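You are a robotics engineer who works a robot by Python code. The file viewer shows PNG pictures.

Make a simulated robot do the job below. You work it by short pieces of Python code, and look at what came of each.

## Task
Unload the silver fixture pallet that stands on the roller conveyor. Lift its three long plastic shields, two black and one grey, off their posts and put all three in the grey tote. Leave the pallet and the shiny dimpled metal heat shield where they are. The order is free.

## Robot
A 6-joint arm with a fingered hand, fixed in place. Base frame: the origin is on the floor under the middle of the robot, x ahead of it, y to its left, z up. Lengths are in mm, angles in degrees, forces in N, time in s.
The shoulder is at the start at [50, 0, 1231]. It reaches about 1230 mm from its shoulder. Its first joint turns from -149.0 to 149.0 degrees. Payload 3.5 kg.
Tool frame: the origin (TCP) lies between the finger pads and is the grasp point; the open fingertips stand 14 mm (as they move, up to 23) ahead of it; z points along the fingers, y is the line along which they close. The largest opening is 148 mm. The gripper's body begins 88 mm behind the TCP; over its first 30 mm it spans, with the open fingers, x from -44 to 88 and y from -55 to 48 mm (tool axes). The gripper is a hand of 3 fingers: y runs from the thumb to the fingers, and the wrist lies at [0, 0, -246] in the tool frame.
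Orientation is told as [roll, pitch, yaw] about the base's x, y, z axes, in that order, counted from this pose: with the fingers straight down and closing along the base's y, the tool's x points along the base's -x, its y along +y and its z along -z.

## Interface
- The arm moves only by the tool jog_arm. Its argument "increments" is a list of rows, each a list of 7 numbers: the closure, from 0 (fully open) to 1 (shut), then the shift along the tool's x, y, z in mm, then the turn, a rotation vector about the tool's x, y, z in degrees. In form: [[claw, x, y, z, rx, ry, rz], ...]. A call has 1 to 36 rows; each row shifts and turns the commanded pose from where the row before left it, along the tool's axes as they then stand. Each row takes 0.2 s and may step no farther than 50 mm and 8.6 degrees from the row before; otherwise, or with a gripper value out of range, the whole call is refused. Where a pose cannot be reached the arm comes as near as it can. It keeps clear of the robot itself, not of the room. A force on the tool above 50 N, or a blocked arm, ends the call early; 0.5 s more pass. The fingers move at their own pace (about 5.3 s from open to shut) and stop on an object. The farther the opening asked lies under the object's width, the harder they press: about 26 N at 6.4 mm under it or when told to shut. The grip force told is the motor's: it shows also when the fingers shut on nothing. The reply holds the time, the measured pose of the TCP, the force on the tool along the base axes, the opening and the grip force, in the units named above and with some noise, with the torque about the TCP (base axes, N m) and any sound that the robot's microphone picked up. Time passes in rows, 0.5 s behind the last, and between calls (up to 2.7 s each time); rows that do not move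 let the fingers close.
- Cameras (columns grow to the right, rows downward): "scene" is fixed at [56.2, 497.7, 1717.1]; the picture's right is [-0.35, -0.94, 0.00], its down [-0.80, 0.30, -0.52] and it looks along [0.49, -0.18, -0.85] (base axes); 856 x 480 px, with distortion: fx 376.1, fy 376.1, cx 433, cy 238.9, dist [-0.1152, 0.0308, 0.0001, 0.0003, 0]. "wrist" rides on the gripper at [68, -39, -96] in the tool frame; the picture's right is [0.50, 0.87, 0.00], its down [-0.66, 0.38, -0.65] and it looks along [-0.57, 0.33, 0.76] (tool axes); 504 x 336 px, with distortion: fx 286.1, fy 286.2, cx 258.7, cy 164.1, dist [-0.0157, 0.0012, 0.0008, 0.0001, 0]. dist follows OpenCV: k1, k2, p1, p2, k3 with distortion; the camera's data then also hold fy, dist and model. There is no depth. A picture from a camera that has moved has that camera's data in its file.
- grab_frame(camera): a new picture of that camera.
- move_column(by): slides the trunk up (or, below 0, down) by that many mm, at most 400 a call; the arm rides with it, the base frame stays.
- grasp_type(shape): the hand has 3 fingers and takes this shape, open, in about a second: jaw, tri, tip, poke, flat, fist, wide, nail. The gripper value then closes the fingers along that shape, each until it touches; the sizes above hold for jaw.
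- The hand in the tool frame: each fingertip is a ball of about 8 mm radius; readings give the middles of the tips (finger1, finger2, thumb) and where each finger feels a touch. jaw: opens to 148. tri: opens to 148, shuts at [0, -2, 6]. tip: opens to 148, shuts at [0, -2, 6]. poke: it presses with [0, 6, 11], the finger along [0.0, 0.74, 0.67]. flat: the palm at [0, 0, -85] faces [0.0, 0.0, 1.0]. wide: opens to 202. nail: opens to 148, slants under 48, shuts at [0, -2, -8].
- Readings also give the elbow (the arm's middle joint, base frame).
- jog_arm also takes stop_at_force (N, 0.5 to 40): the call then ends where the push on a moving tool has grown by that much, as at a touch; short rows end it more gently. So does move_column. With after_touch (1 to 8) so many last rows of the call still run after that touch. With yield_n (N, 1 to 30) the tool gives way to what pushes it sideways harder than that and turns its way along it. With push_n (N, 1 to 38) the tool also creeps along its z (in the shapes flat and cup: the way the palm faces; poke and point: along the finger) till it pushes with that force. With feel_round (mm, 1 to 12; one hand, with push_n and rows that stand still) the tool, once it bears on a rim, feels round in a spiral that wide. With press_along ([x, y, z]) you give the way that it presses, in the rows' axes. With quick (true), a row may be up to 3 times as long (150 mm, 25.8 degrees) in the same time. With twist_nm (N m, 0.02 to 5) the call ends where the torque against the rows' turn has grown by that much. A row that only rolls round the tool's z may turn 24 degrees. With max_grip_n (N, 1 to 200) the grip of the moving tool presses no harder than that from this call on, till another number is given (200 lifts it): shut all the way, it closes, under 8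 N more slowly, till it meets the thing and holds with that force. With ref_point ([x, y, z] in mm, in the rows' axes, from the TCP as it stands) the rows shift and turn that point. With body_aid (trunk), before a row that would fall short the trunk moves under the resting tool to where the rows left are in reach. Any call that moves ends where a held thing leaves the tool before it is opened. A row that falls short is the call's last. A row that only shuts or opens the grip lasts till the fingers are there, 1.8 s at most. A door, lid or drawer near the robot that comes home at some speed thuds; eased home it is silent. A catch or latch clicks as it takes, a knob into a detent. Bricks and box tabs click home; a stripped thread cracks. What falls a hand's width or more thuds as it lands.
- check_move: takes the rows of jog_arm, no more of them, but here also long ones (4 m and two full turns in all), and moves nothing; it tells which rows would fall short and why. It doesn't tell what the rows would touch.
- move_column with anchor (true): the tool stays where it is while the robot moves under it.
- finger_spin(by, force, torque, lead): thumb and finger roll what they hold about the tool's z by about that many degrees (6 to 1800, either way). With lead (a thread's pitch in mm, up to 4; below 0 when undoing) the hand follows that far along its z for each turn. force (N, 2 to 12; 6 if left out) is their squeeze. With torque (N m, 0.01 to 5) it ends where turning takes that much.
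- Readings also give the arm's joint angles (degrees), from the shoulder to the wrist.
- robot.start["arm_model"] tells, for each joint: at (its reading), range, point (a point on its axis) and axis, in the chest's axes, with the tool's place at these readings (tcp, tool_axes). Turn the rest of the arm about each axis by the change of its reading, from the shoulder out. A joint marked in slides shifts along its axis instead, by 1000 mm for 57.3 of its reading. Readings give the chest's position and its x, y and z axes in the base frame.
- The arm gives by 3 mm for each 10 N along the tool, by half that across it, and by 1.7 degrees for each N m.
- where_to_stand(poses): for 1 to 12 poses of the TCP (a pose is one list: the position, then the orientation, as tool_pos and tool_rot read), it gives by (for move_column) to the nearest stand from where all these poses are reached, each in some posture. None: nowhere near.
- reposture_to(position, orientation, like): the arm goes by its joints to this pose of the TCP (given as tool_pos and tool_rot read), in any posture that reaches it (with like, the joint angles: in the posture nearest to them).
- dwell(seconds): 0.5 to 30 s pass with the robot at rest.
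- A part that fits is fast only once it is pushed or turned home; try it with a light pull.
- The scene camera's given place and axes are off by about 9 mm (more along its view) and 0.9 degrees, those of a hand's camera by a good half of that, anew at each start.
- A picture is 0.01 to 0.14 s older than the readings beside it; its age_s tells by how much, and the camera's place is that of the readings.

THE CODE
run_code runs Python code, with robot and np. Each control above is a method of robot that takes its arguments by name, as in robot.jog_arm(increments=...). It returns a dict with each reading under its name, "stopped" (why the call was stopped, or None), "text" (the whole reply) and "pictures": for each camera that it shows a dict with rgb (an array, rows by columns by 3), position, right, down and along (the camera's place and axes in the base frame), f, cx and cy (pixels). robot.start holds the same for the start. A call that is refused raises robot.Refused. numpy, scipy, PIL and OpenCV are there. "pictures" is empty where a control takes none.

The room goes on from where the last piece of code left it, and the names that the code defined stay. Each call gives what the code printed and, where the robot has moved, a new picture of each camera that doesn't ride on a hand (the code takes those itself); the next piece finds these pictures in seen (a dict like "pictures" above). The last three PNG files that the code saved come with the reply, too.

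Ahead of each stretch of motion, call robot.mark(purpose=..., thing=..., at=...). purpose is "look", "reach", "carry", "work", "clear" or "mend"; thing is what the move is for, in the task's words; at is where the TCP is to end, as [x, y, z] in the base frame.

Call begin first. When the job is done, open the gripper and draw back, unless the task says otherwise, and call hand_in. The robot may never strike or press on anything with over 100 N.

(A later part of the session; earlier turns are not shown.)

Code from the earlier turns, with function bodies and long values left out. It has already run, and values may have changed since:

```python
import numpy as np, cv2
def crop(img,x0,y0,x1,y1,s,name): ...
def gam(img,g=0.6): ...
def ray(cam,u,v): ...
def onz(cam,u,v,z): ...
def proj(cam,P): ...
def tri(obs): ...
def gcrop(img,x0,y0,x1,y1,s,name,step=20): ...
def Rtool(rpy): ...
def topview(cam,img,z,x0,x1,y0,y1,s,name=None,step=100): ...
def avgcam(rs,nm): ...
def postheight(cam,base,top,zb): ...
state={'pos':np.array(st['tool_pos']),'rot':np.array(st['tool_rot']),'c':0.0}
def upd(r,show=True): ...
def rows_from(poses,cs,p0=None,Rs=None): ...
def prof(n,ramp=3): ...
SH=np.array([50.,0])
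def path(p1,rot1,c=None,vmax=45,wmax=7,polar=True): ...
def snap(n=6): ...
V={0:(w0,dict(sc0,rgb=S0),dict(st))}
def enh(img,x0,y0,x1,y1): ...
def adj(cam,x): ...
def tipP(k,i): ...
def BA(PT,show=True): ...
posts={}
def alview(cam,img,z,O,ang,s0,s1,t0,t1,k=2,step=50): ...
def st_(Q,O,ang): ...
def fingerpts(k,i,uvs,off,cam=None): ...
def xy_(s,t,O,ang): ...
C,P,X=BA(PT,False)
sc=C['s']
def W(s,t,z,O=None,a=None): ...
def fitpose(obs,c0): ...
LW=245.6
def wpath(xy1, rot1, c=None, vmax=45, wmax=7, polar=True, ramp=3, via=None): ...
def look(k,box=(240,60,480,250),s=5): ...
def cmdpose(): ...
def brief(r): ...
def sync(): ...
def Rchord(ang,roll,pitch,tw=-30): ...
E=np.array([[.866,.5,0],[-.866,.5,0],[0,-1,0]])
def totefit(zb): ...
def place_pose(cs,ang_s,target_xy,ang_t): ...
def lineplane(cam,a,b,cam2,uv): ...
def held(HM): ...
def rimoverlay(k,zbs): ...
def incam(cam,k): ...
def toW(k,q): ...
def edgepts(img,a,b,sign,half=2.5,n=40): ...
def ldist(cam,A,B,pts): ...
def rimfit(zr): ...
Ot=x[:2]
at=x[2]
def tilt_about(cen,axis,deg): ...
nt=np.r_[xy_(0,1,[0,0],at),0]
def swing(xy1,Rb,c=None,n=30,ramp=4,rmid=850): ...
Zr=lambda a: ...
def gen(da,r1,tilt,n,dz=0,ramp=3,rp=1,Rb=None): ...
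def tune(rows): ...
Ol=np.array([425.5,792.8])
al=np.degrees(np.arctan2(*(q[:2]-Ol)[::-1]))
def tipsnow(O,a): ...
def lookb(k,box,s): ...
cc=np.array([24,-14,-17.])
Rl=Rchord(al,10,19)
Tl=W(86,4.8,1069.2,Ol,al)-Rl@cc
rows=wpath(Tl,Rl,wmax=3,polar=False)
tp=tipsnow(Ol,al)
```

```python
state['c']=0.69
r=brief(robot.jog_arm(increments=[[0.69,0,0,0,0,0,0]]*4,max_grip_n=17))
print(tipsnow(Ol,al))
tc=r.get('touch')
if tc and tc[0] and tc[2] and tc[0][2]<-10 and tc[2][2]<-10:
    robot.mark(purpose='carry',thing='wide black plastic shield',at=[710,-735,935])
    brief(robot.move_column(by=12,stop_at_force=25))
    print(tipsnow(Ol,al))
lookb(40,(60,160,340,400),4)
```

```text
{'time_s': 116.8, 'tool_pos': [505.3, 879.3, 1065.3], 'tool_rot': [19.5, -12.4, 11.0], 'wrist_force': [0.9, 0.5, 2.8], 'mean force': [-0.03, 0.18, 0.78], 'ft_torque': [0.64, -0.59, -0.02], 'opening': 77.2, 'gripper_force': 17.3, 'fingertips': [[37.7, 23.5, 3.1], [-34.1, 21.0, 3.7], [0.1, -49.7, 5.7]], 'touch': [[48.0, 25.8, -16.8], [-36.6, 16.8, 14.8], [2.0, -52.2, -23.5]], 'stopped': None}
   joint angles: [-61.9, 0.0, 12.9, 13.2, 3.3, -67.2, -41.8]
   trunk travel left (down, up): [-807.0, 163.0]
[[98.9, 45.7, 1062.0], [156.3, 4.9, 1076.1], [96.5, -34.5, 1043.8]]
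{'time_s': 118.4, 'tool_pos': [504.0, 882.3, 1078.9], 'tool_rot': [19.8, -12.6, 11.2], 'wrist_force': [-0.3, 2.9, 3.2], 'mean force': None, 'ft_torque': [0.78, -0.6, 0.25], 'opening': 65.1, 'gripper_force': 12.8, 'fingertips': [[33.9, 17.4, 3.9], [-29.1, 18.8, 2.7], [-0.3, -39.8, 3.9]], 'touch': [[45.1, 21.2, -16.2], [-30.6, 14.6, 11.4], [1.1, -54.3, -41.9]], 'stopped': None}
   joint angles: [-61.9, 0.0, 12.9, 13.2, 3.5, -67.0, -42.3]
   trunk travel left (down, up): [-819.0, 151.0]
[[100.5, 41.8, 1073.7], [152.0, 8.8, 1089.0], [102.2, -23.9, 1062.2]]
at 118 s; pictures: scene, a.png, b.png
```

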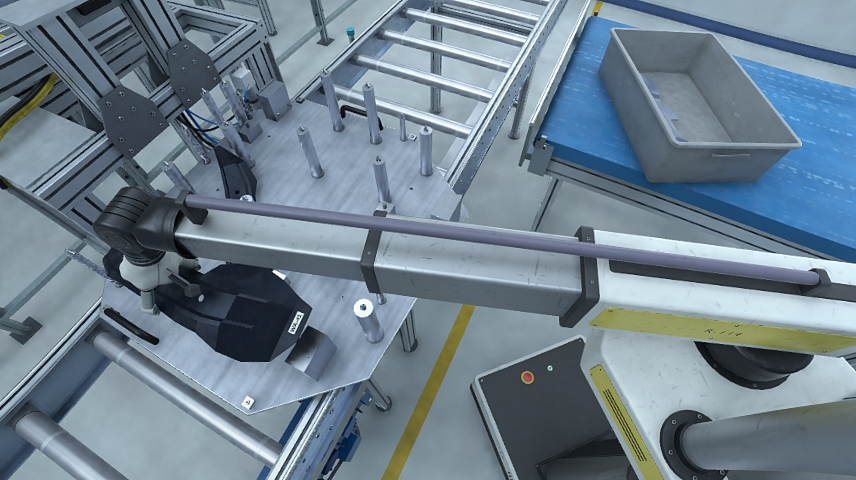

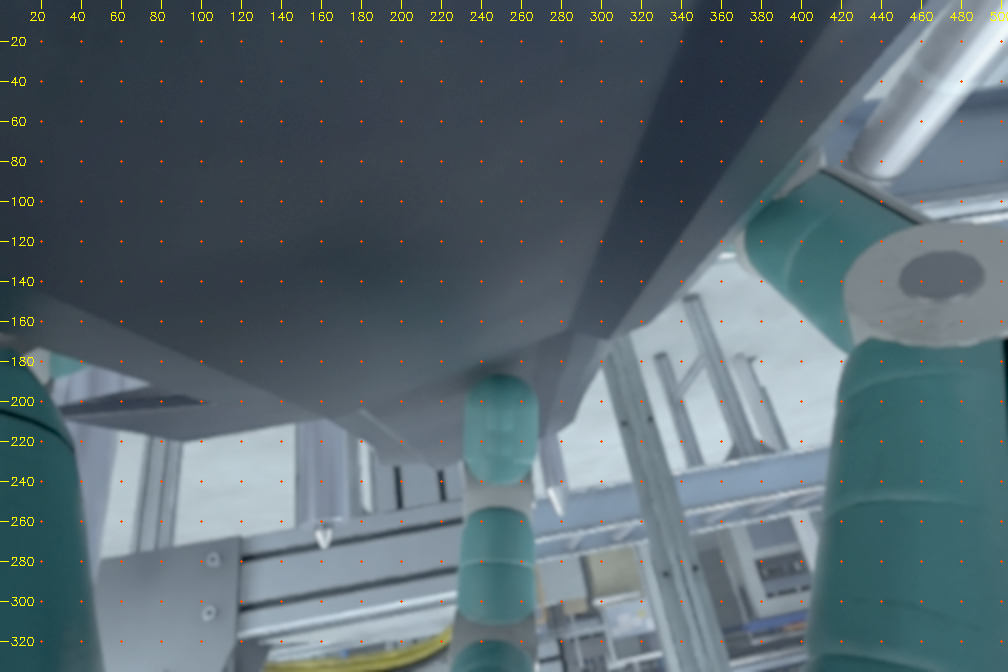

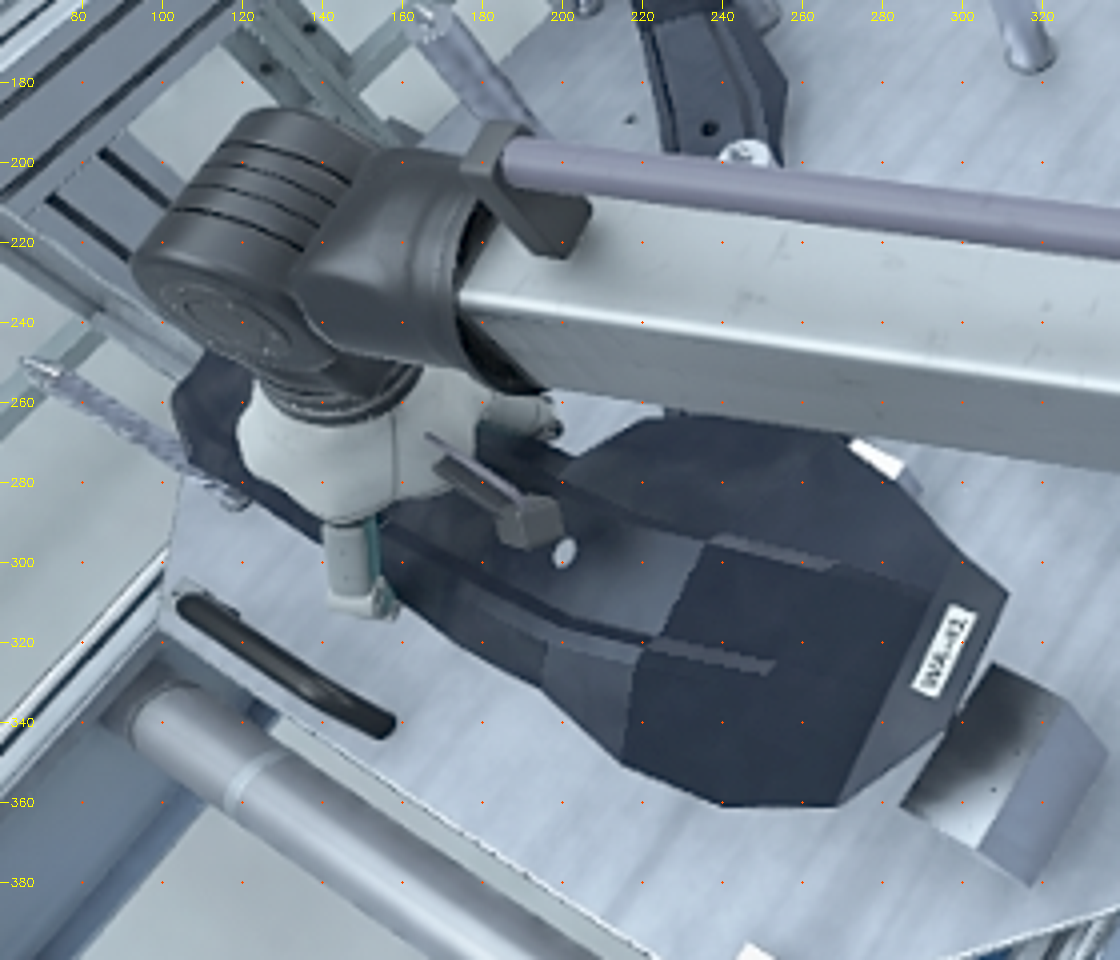

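```python
LM=dict(hole=W(0,0,1076.5,Ol,al),nr=onz(sc,313,334,999),nl=onz(sc,295,363.5,999),cl=onz(sc,264.5,379,999),cr=onz(sc,301.5,321.5,999),wing=P['l_wing'],wing2=P['l_wing2'],tabfar=P['l_tabfar'],tabnear=P['l_tabnear'],trf=P['l_tabrootfar'],trn=P['l_tabrootnear'],lstep=P['l_lstep'],lbend=P['l_lbend'],tip=P['l_tipR'],fh=W(255,0,1056,Ol,al))
obs=[(sc,LM[k],uv,.7) for k,uv in dict(hole=(200.5,297.5),nr=(311.7,308),nl=(296,341.5),cl=(268.5,361),wing=(219,264.3)).items()]+[(C[40],LM[k],uv,3) for k,uv in dict(tabfar=(91,220),trf=(163,209),lstep=(330,155),lbend=(286,210),trn=(100,200)).items()]
Tq,Rq=fitpose(obs,LM['hole'])
for k in LM: print(k,st_(LM[k],Ol,al),st_(Tq(LM[k]),Ol,al))
print('cam',st_(C[40]['position'],Ol,al),st_(toW(40,[88,-50,-92]),Ol,al))
print([st_(toW(40,t),Ol,al) for t in state['r']['touch']])
```

```text
res 4.3 [ 10.91  -0.66  28.64 -12.59  -4.73   2.74]
hole [   0.     0.  1076.5] [   7.3    -8.13 1105.14]
nr [-170.5   -60.23  999.  ] [-165.72  -89.88 1059.46]
nl [-171.9     3.19  999.  ] [-170.76  -28.02 1046.28]
cl [-136.89   53.51  999.  ] [-138.85   22.39 1032.21]
cr [-135.31  -71.1   999.  ] [-130.1   -99.18 1058.23]
wing [  20.58  -69.24 1049.4 ] [  29.31  -80.76 1091.27]
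wing2 [ -24.09  -96.24 1028.8 ] [ -15.4  -113.19 1081.37]
tabfar [ 162.23  -71.84 1045.5 ] [ 169.95  -78.88 1073.86]
tabnear [ 122.79  -74.49 1045.8 ] [ 130.92  -82.86 1078.65]
trf [ 172.77  -38.12 1048.  ] [ 178.72  -45.03 1068.16]
trn [ 105.95  -38.17 1064.6 ] [ 113.77  -44.01 1090.99]
lstep [ 105.22   45.76 1079.1 ] [ 109.52   40.99 1087.54]
lbend [ 276.43   43.34 1059.4 ] [ 278.12   40.76 1051.78]
tip [ 372.37  -35.13 1012.1 ] [ 373.79  -42.41 1012.66]
fh [ 255.   -0. 1056.] [ 259.     -3.06 1059.71]
cam [  19.21   -0.31 1135.16] [  -8.69   -1.04 1127.65]
[array([  85.91,   47.52, 1090.95]), array([ 154.41,    6.03, 1079.93]), array([  78.04,  -42.85, 1099.18])]
at 118 s; pictures: none, as the robot has not moved
```

```python
state['c']=0.80
r=brief(robot.jog_arm(increments=[[0.80,0,0,0,0,0,0]],max_grip_n=17))
tc=r.get('touch')
if tc and tc[0] and tc[2] and tc[0][2]<-10 and -55<tc[2][2]<-10:
    brief(robot.move_column(by=14,stop_at_force=25))
print(tipsnow(Ol,al))
lookb(41,(60,160,340,400),4)
```

```text
{'time_s': 119.0, 'tool_pos': [503.8, 882.0, 1079.1], 'tool_rot': [19.8, -12.6, 11.3], 'wrist_force': [-0.1, 2.3, 3.5], 'mean force': [-0.52, 3.05, 3.77], 'ft_torque': [0.88, -0.64, 0.38], 'opening': 64.8, 'gripper_force': 16.9, 'fingertips': [[33.6, 18.1, 4.0], [-29.1, 18.8, 2.7], [-0.1, -37.7, 4.6]], 'touch': [[39.4, 22.2, -10.0], [-30.4, 13.9, 12.4], [0.4, -54.3, -42.1]], 'stopped': None}
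   joint angles: [-61.9, 0.0, 12.9, 13.2, 3.6, -66.9, -42.5]
   trunk travel left (down, up): [-819.0, 151.0]
[[100.7, 42.1, 1074.1], [151.6, 8.8, 1089.2], [102.9, -22.0, 1062.4]]
at 119 s; pictures: scene, a.png, b.png
```

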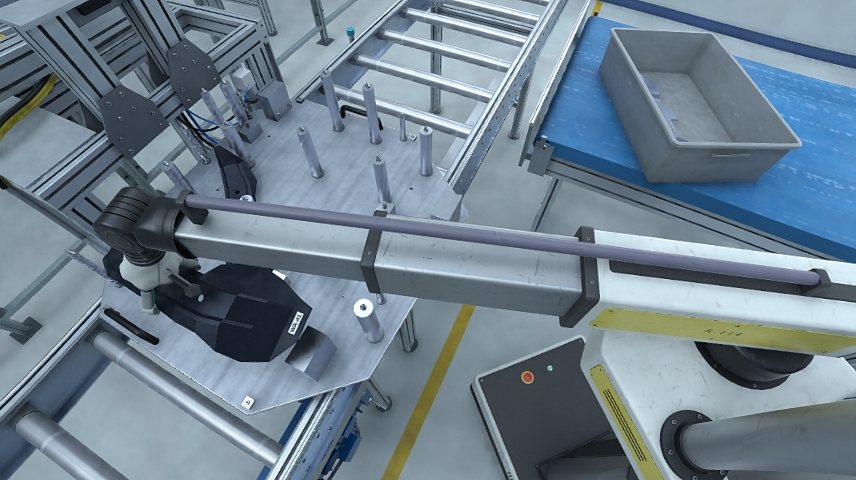

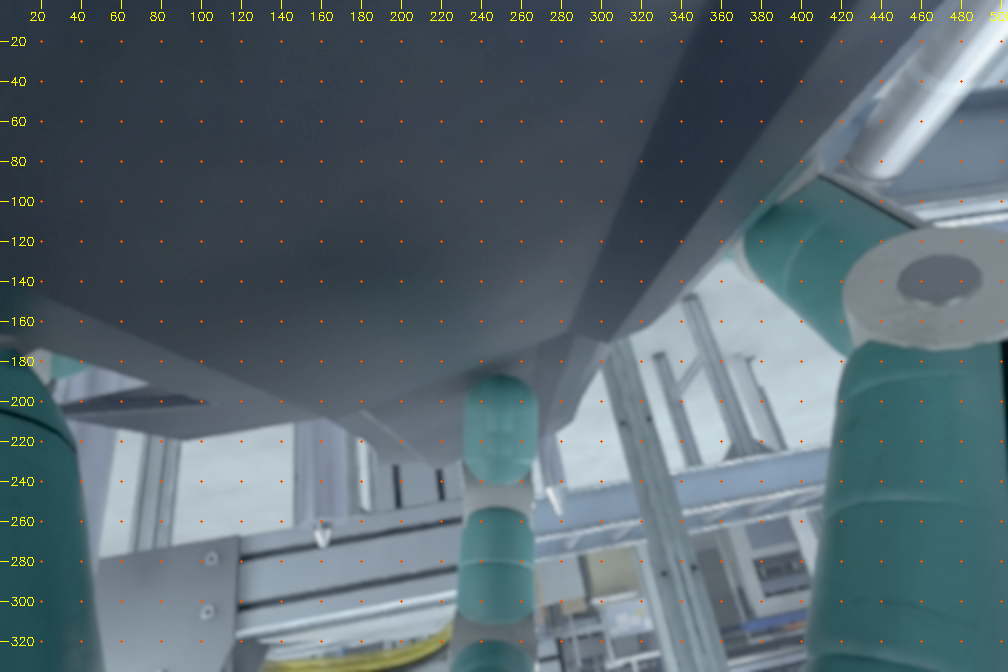

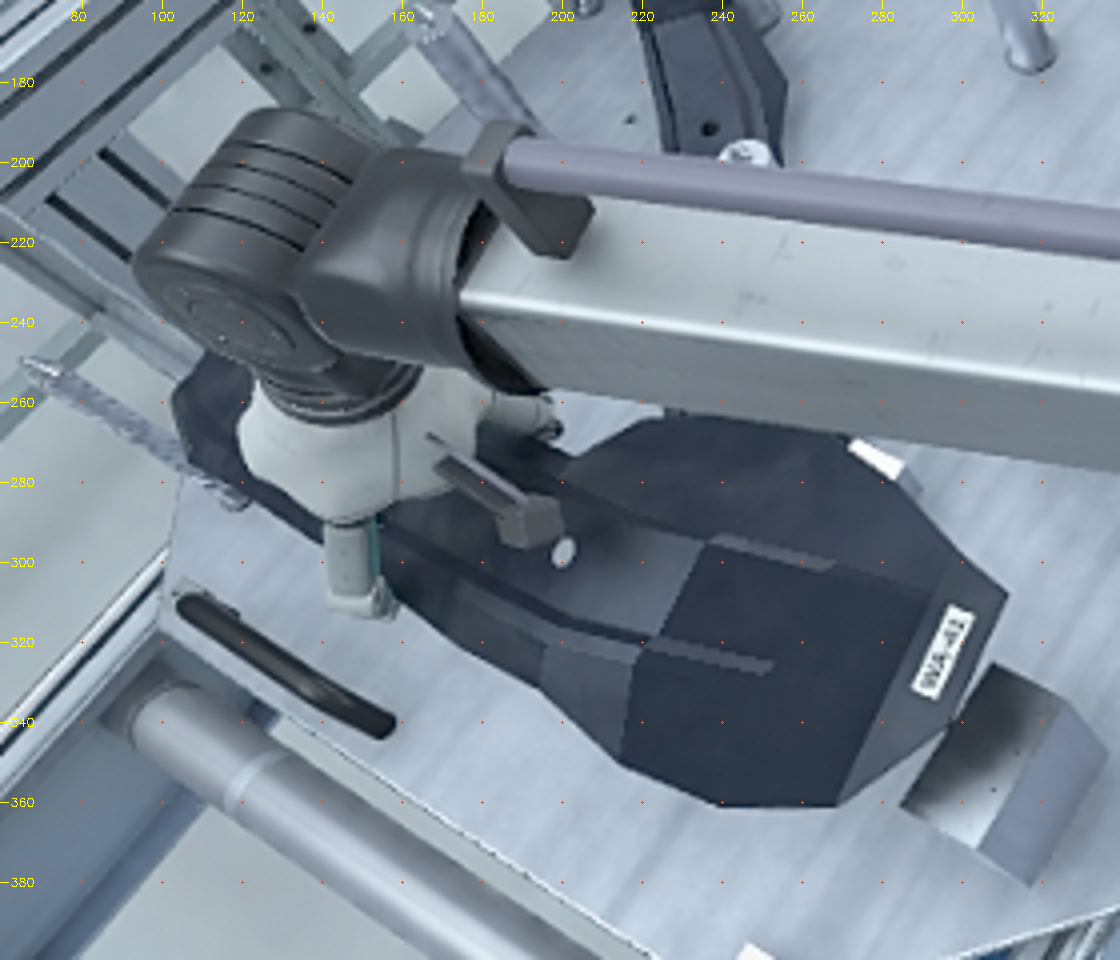

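```python
brief(robot.move_column(by=22,stop_at_force=25))
print(tipsnow(Ol,al))
lookb(42,(60,160,340,400),4)
```

```text
{'time_s': 121.1, 'tool_pos': [504.7, 884.5, 1096.9], 'tool_rot': [18.9, -11.3, 11.8], 'wrist_force': [2.4, 5.5, -3.6], 'mean force': None, 'ft_torque': [0.28, -0.07, 0.41], 'opening': 60.0, 'gripper_force': 16.6, 'fingertips': [[30.0, 19.9, 4.2], [-23.2, 12.6, 2.9], [-0.7, -35.6, 3.3]], 'touch': [[42.6, 22.7, -17.2], [-22.9, 8.1, 11.9], [0.0, -54.1, -42.0]], 'stopped': None}
   joint angles: [-61.8, 0.0, 13.1, 13.4, 4.2, -68.3, -42.8]
   trunk travel left (down, up): [-841.0, 129.0]
[[106.6, 42.8, 1093.4], [146.7, 8.2, 1102.8], [106.1, -19.8, 1082.7]]
at 121 s; pictures: scene, a.png, b.png
```

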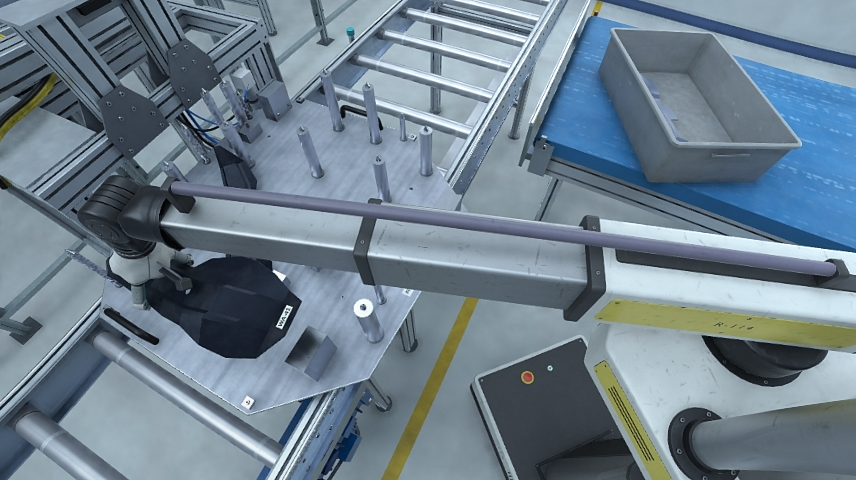

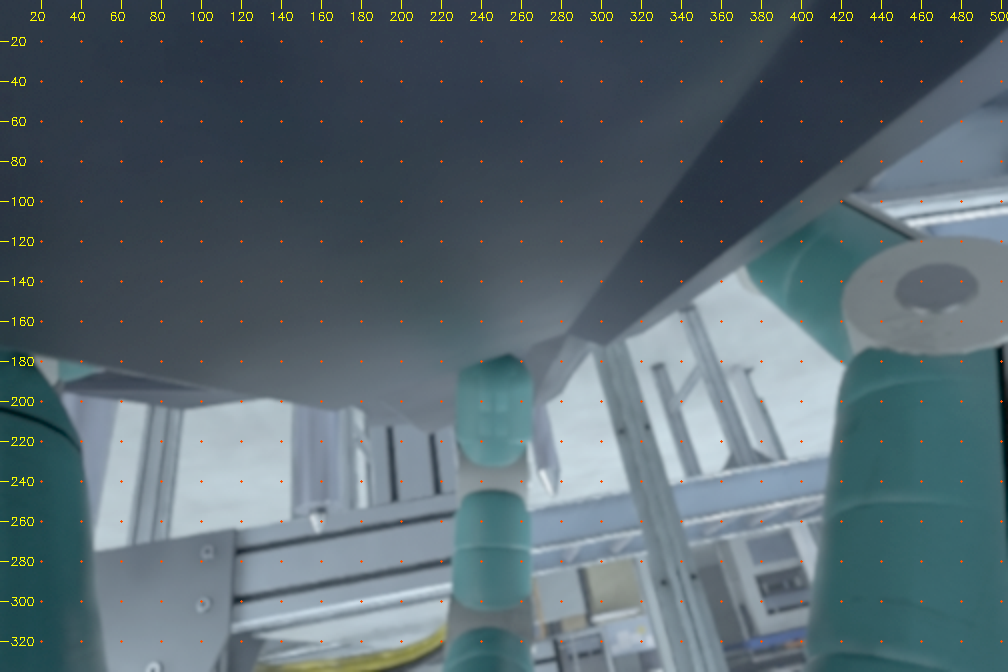

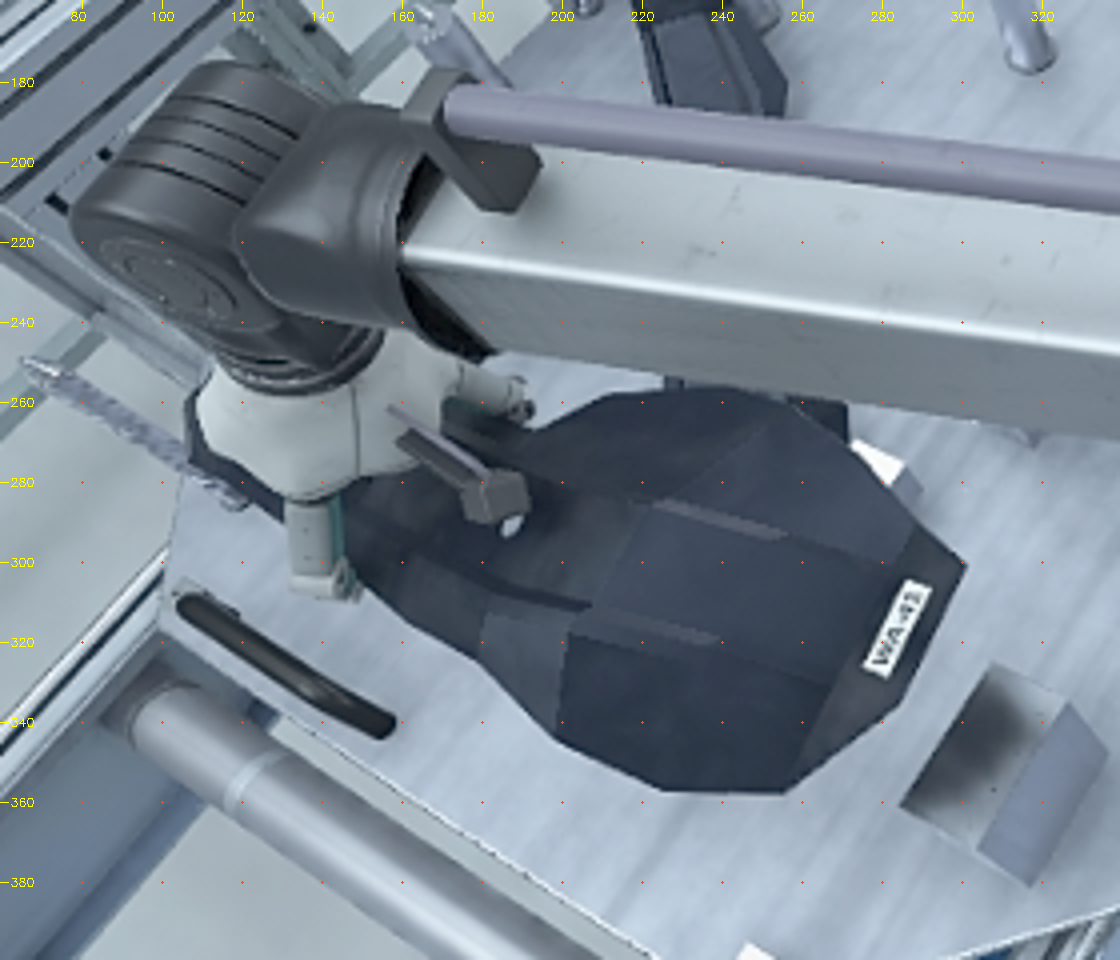

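```python
nl_=np.r_[xy_(0,1,[0,0],al),0]
sync(); cen=state['pos']+Rtool(state['rot'])@[21,-16,-30]
p1,R1=tilt_about(cen,nl_,-10)
rows=wpath(p1,R1,polar=False,wmax=2); print(len(rows),robot.check_move(increments=rows)['text'])
brief(robot.jog_arm(increments=rows))
print(tipsnow(Ol,al))
lookb(43,(40,160,340,400),4)
```

```text
9 every row is in reach
fingertips at the last pose, as now bent (base frame): [[473.0, 897.0, 1108.0], [525.0, 899.0, 1124.0], [518.0, 852.0, 1097.0]]
{'time_s': 124.0, 'tool_pos': [506.3, 883.1, 1114.5], 'tool_rot': [24.3, -19.1, 9.8], 'wrist_force': [-0.2, -0.8, -2.9], 'mean force': None, 'ft_torque': [0.12, -0.05, 0.0], 'opening': 61.4, 'gripper_force': 17.1, 'fingertips': [[29.8, 17.6, 4.1], [-23.5, 14.9, 3.8], [0.1, -38.9, 3.6]], 'touch': [[43.5, 22.3, -17.6], [-24.4, 9.7, 13.0], [4.3, -56.0, -48.8]], 'stopped': None}
   joint angles: [-62.5, 0.0, 12.1, 12.4, 0.7, -59.3, -41.6]
   trunk travel left (down, up): [-841.0, 129.0]
[[107.0, 38.8, 1108.1], [147.1, 7.7, 1124.7], [106.6, -24.0, 1096.2]]
at 124 s; pictures: scene, a.png, b.png
```

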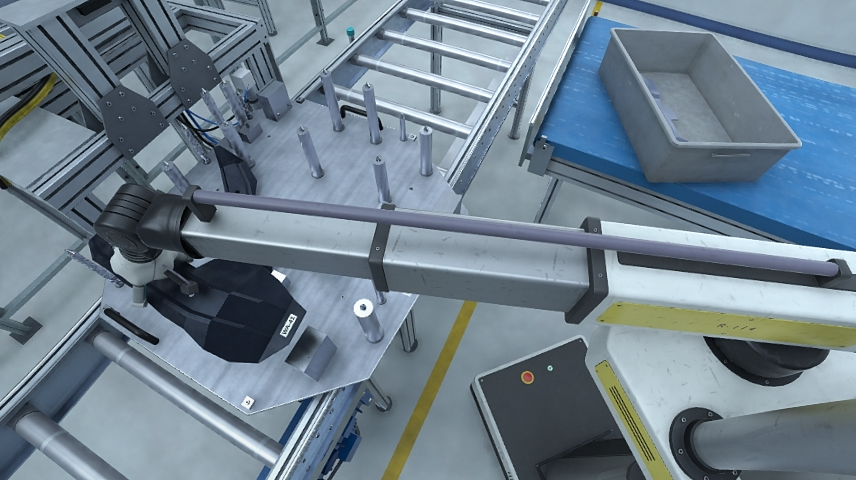

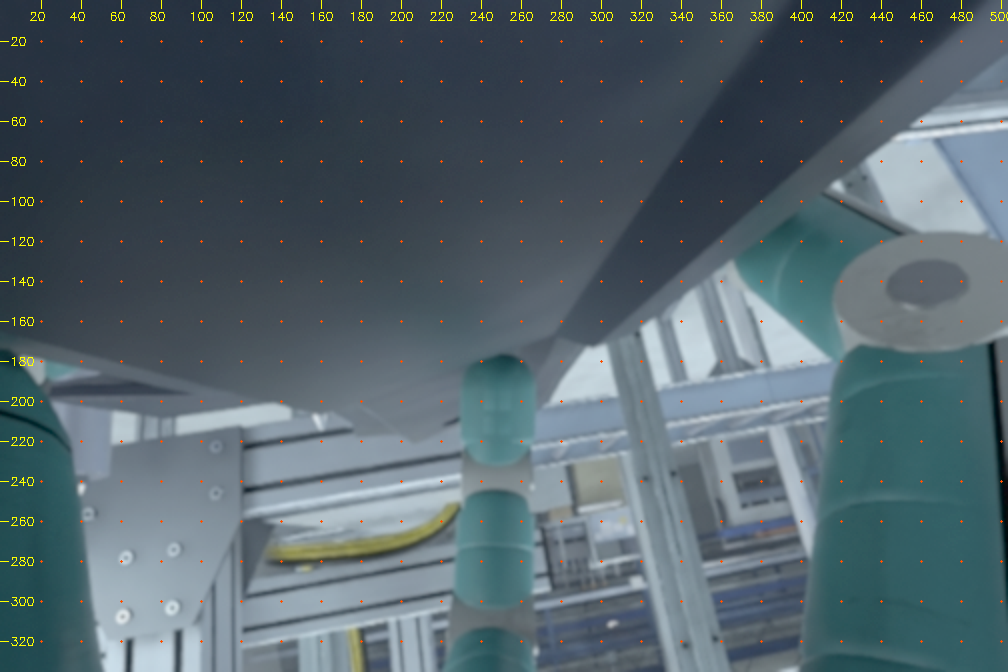

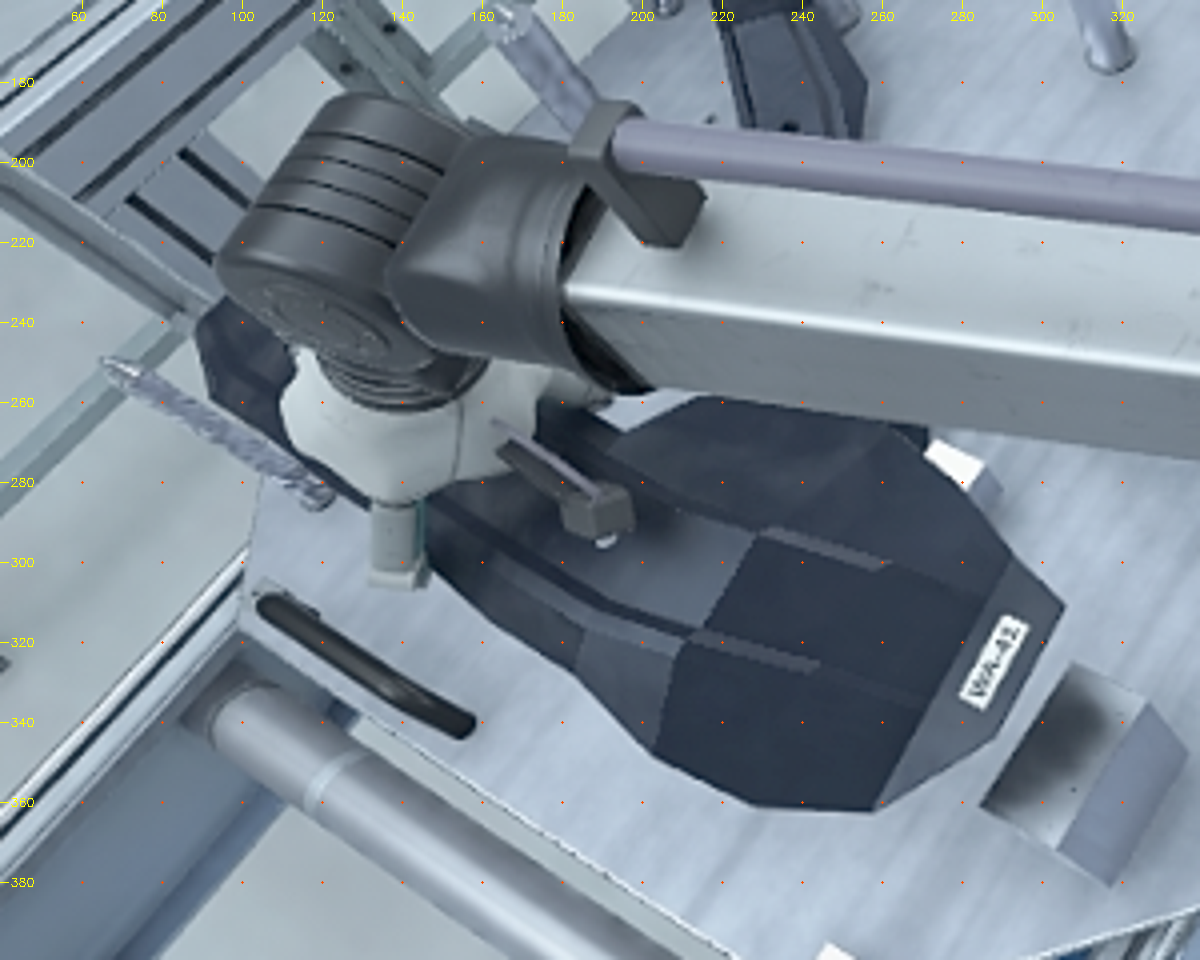

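```python
brief(robot.move_column(by=110))
lookb(44,(10,150,330,390),4)
gcrop(gam(V[44][1]['rgb'],.55),30,200,310,380,5,'b.png',10)
```

```text
{'time_s': 125.8, 'tool_pos': [504.9, 882.2, 1224.6], 'tool_rot': [24.3, -19.1, 9.8], 'wrist_force': [0.3, -0.9, -1.8], 'mean force': None, 'ft_torque': [0.13, -0.06, 0.0], 'opening': 62.2, 'gripper_force': 16.2, 'fingertips': [[30.2, 17.2, 4.4], [-25.0, 14.4, 2.6], [0.6, -38.4, 2.7]], 'touch': [[43.5, 21.3, -17.4], [-25.8, 9.6, 12.3], [4.1, -55.9, -50.2]], 'stopped': None}
   joint angles: [-62.5, 0.0, 12.1, 12.4, 0.7, -59.4, -41.6]
   trunk travel left (down, up): [-951.0, 19.0]
at 126 s; pictures: scene, a.png, b.png
```

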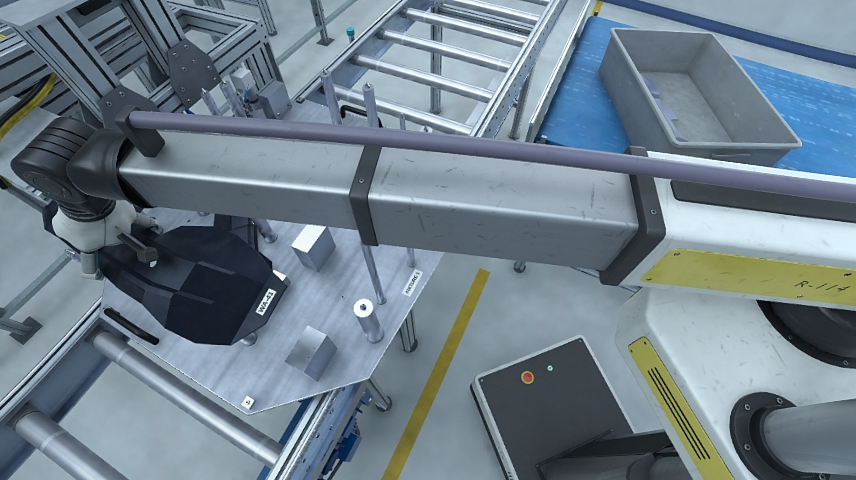

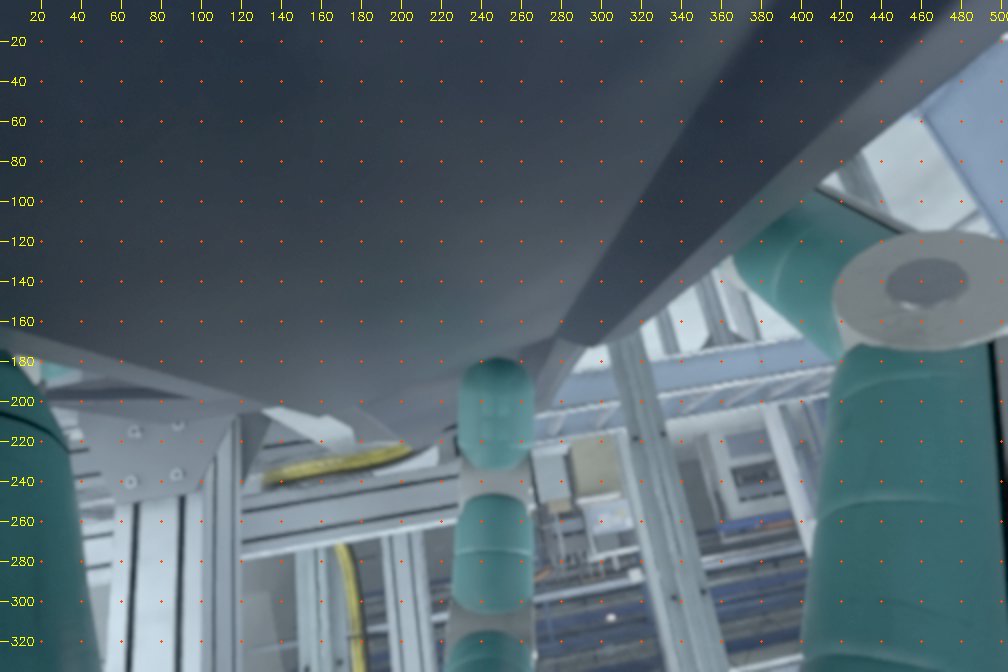

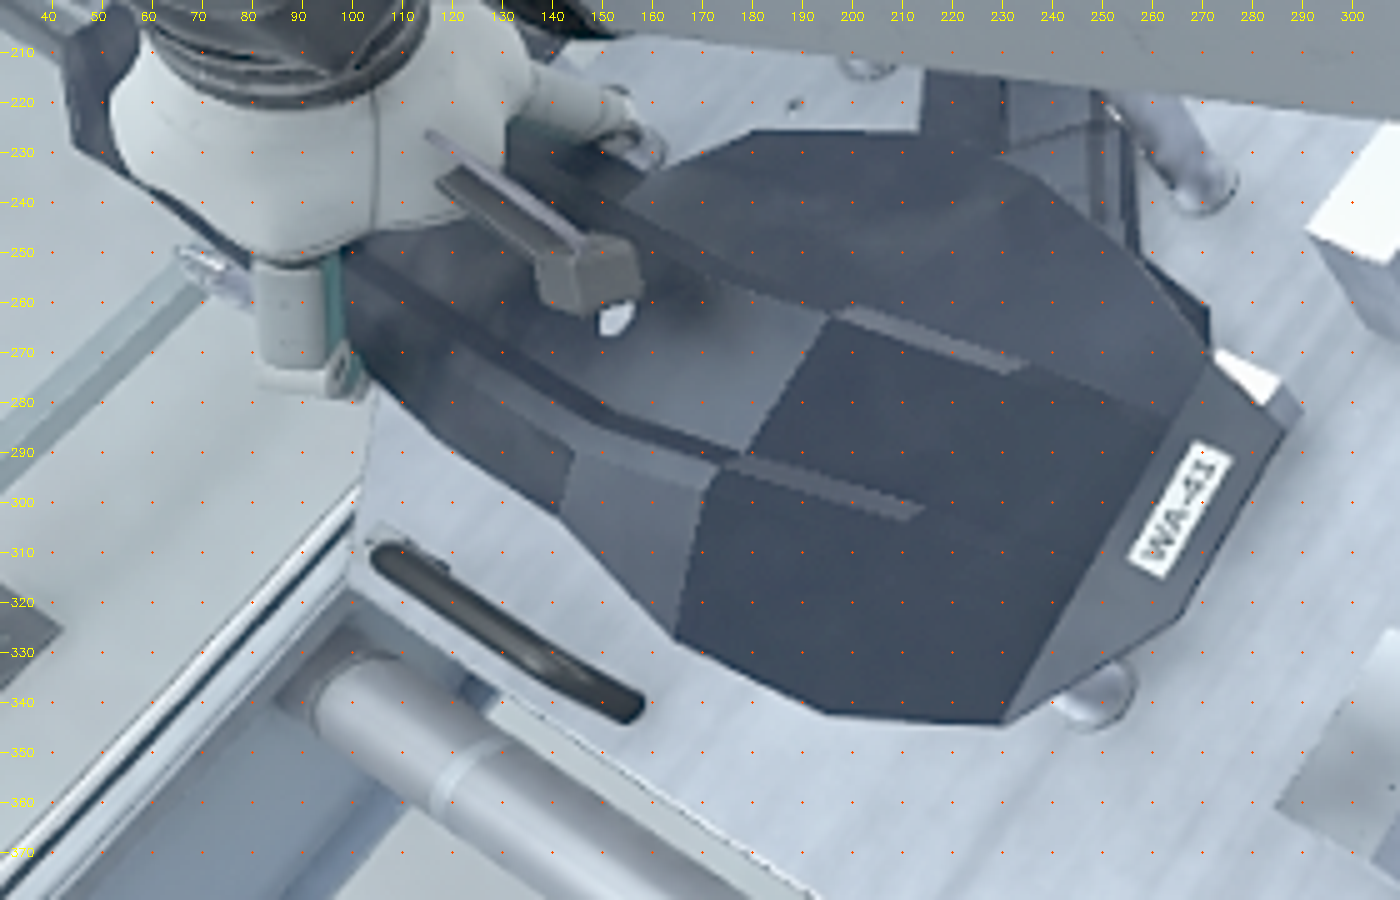

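```python
obs=[(sc,LM[k],uv,.7) for k,uv in dict(hole=(152.7,262.3),nr=(287.3,285),nl=(266,322.7),cl=(229.5,344.7),cr=(272.5,271),wing=(180,225.5),lbend=(44.5,228.5)).items()]+[(C[44],LM[k],uv,4) for k,uv in dict(lstep=(330,158)).items()]
Tq,Rq=fitpose(obs,LM['hole'])
for k in LM: print(k,st_(Tq(LM[k]),Ol,al))
print([st_(toW(44,t),Ol,al) for t in state['r']['touch']])
def inhand(k,Pw): r=V[k][2]; return Rtool(r['tool_rot']).T@(Pw-np.array(r['tool_pos']))
LH={k:inhand(44,Tq(LM[k])) for k in LM}
sync(); H=held(LH); d=H['fh']-H['hole']; a_=np.degrees(np.arctan2(d[1],d[0]))
S_=np.array([st_(v,H['hole'][:2],a_) for v in H.values()]); print(a_,S_.min(0),S_.max(0))
cs=xy_((S_[:,0].min()+S_[:,0].max())/2,0,H['hole'][:2],a_)
pl,Rpl=place_pose(cs,a_,xy_(0,-68,Ot,at),at)
rows=swing(pl,Rpl,n=60,rmid=875)
for q,Q in state['plan'][:24:2]:
    pts=np.array([q+Q@v for v in LH.values()]); print(np.linalg.norm(pts[:,:2]-posts['t4'][:2],axis=1).min().round(),pts[:,2].min().round(),end=' | ')
```

```text
res 4.3 [  6.55  -0.6  168.51  -9.19  -5.89   0.33]
hole [   4.23   -5.03 1245.01]
nr [-168.58  -78.93 1186.87]
nl [-170.58  -16.6  1175.19]
cl [-136.07   32.92 1164.47]
cr [-133.31  -89.54 1187.48]
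wing [  24.39  -78.05 1230.39]
wing2 [ -20.79 -108.5  1216.95]
tabfar [ 165.8   -81.04 1221.38]
tabnear [ 126.43  -83.67 1223.74]
trf [ 176.11  -47.42 1217.17]
trn [ 109.99  -44.53 1236.15]
lstep [ 109.04   40.63 1234.89]
lbend [ 279.37   34.95 1209.15]
tip [ 374.13  -50.73 1173.39]
fh [ 258.23   -8.31 1214.69]
[array([  85.97,   45.95, 1233.63]), array([ 149.16,    3.84, 1226.18]), array([  69.11,  -44.5 , 1244.75])]
43.744408376390716 [-174.51 -103.86 1163.98] [ 370.6    47.02 1244.86]
r 868.395682631693 892.9495823009914 step 33.371356774935 1.1024636048414478
140.0 1164.0 | 121.0 1164.0 | 95.0 1164.0 | 90.0 1164.0 | 102.0 1164.0 | 117.0 1164.0 | 150.0 1164.0 | 191.0 1164.0 | 227.0 1164.0 | 268.0 1164.0 | 311.0 1164.0 | 356.0 1164.0 |
at 126 s; pictures: scene
```

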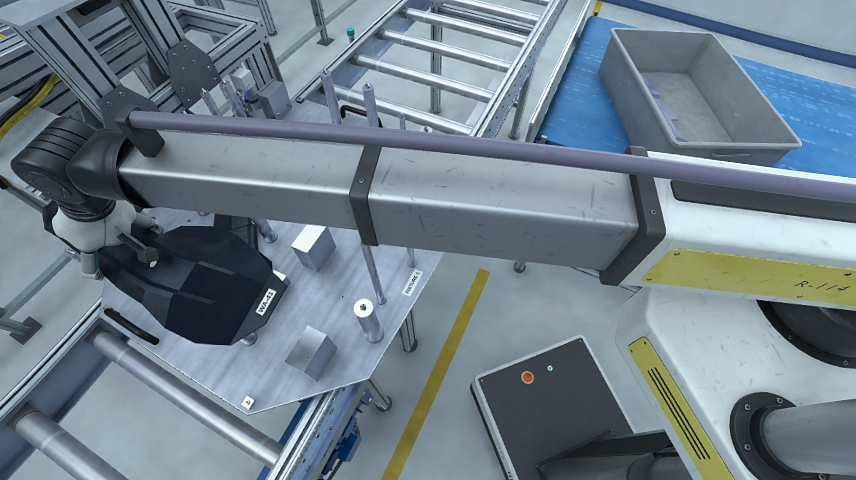

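```python
look(45,(0,0,428,280),3)
print(V[45][2]['text'])
```

```text
time_s: 125.8
tool_pos: [504.9, 882.2, 1224.6]
tool_rot: [24.3, -19.1, 9.8]
wrist_force: [0.3, -0.9, -1.8]
ft_torque: [0.13, -0.06, 0.0]
opening: 62.2
gripper_force: 16.2
shape: wide
fingertips: [[30.2, 17.2, 4.4], [-25.0, 14.4, 2.6], [0.6, -38.4, 2.7]]
touch: [[43.5, 21.3, -17.4], [-25.8, 9.6, 12.3], [4.1, -55.9, -50.2]]
joint angles: [-62.5, 0.0, 12.1, 12.4, 0.7, -59.4, -41.6]
elbow: [403.9, 681.0, 1434.7]
trunk travel left (down, up): [-951.0, 19.0]
chest position: [-0.4, 1.4, 1436.1]
chest axes: [[1.0, 0.0, -0.0001], [0.0, 1.0, -0.0005], [0.0001, 0.0005, 1.0]]
at 126 s; pictures: a.png, b.png
```

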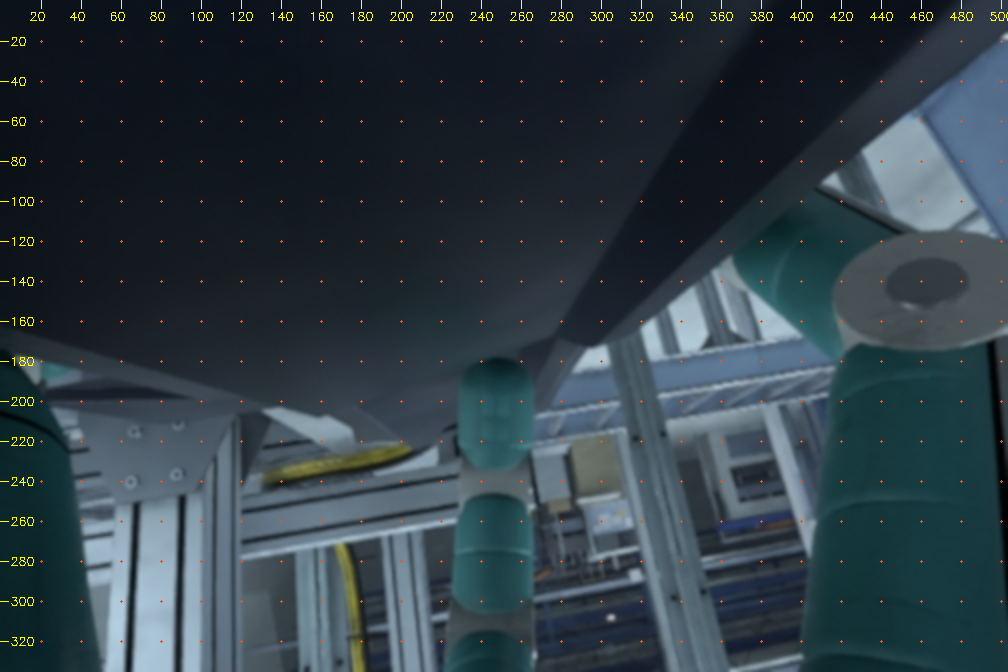

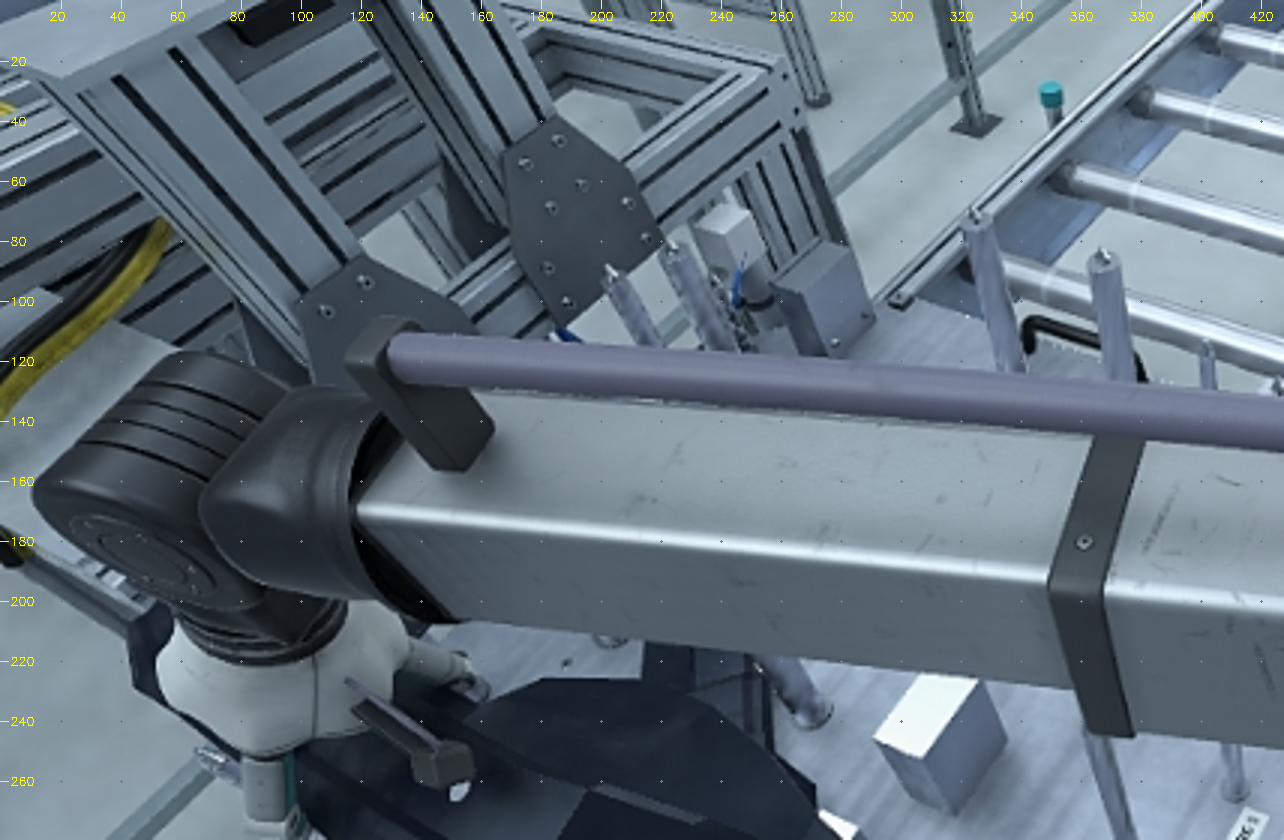

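```python
sync(); print(state['pos'],state['rot'])
rows=swing(pl[:2],Rpl,n=60,ramp=4,rmid=875); full=state['plan']
posts={'t1':(1020,455,1112),'t2':(908,363,1115),'t3':(725,265,1093),'t4':(412,484,1177),'t6':(480,388,1060),'t7':(342,520,1071),'t5':(669,1102,1070),'e1':(807,1016,1054),'e2':(962,744,1064),'e3':(1056,782,1112),'g1':(694,395,1071),'g2':(848,551,1081),'m1':(677,711,1074),'m2':(829,877,1101),'w1':(425,793,1091),'w2':(607,972,1071)}
for i in range(0,60,3):
    p,R=full[i]; Q={k:p+R@v for k,v in LH.items()}
    d=min((np.linalg.norm(q[:2]-np.array(posts['t4'][:2])),k) for k,q in Q.items())
    w=p-LW*R[:,2]
    print(i,p.round(0),round(np.degrees(np.arctan2(w[1],w[0]-50)),1),round(d[0]),d[1],round(min(q[2] for q in Q.values())), round(max(np.linalg.norm(q[:2]-SH) for q in Q.values())))
p,R=full[-1]
for k,v in LH.items(): print(k,st_(p+R@v,Ot,at).round(0))
```

```text
[ 506.75  882.15 1224.63] [ 24.24 -19.27   9.67]
r 868.395682631693 892.9495823009914 step 33.371356774935 1.1024636048414478
0 [ 513.  879. 1225.] 62.1 139 nr 1164 1225
3 [ 565.  849. 1225.] 58.4 108 nr 1164 1228
6 [ 648.  793. 1225.] 52.3 90 nr 1164 1232
9 [ 724.  729. 1225.] 46.2 107 nl 1164 1236
12 [ 794.  657. 1225.] 40.0 150 nl 1164 1239
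15 [ 856.  579. 1225.] 33.9 209 cl 1164 1242
18 [ 909.  494. 1225.] 27.8 268 cl 1164 1244
21 [ 954.  405. 1225.] 21.7 334 cl 1164 1245
24 [ 990.  311. 1225.] 15.5 403 cl 1164 1247
27 [1015.  214. 1225.] 9.4 472 cl 1164 1247
30 [1031.  115. 1225.] 3.3 541 cl 1164 1247
33 [1036.   15. 1225.] -2.8 609 cl 1164 1247
36 [1031.  -84. 1225.] -9.0 675 cl 1164 1246
39 [1016. -183. 1225.] -15.1 741 cl 1164 1245
42 [ 991. -280. 1225.] -21.2 804 cl 1164 1243
45 [ 956. -374. 1225.] -27.4 865 cl 1164 1241
48 [ 911. -464. 1225.] -33.5 924 cl 1164 1238
51 [ 858. -548. 1225.] -39.6 981 cl 1164 1234
54 [ 796. -627. 1225.] -45.7 1035 cl 1164 1231
57 [ 741. -685. 1225.] -50.6 1076 cl 1164 1227
hole [ -98.  -68. 1245.]
nr [-270. -144. 1187.]
nl [-273.  -82. 1175.]
cl [-239.  -32. 1164.]
cr [-234. -154. 1187.]
wing [ -77. -141. 1230.]
wing2 [-122. -172. 1217.]
tabfar [  65. -142. 1222.]
tabnear [  25. -145. 1224.]
trf [  74. -108. 1217.]
trn [   8. -106. 1236.]
lstep [   6.  -21. 1235.]
lbend [ 177.  -24. 1209.]
tip [ 273. -109. 1174.]
fh [ 156.  -68. 1215.]
at 126 s; pictures: scene
```

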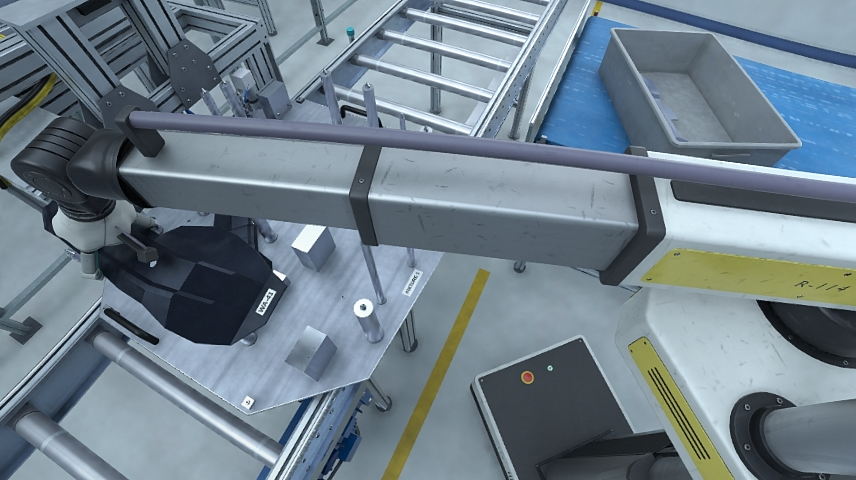

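```python
pl2=pl+np.r_[6*np.array(nt)[:2],0]
rows=swing(pl2[:2],Rpl,n=60,ramp=4,rmid=875); full=state['plan']
pm,Rm=full[29]
rows=swing(pm[:2],Rm,n=30,ramp=4,rmid=872)
rows=tune(rows)
robot.mark(purpose='carry',thing='wide black plastic shield',at=[float(pl2[0]),float(pl2[1]),945.0])
r=brief(robot.jog_arm(increments=rows))
print(pm)
```

```text
r 868.395682631693 889.6230063681285 step 33.29287926869648 1.1024636048414478
r 868.395682631693 874.9999999999998 step 35.903100339664256 1.1881889580365574
...........
.........##
..#########
.#########.
########...
#######....
######.....
#####......
##......... -0.04152063557012298 -1.0
{'time_s': 132.4, 'tool_pos': [1025.2, 150.4, 1224.1], 'tool_rot': [24.3, -19.2, -21.2], 'wrist_force': [-0.2, 1.0, -2.6], 'mean force': None, 'ft_torque': [0.07, -0.13, 0.02], 'opening': 62.6, 'gripper_force': 17.4, 'fingertips': [[30.2, 17.2, 4.4], [-25.4, 13.7, 3.1], [0.6, -38.4, 2.7]], 'touch': [[42.3, 20.6, -16.8], [-26.3, 8.7, 11.6], [5.4, -56.3, -50.3]], 'stopped': None}
   joint angles: [-5.4, 0.0, 12.3, 12.5, 15.2, -63.1, -71.1]
   trunk travel left (down, up): [-951.0, 19.0]
[1026.37  150.91 1224.63]
at 132 s; pictures: scene
```

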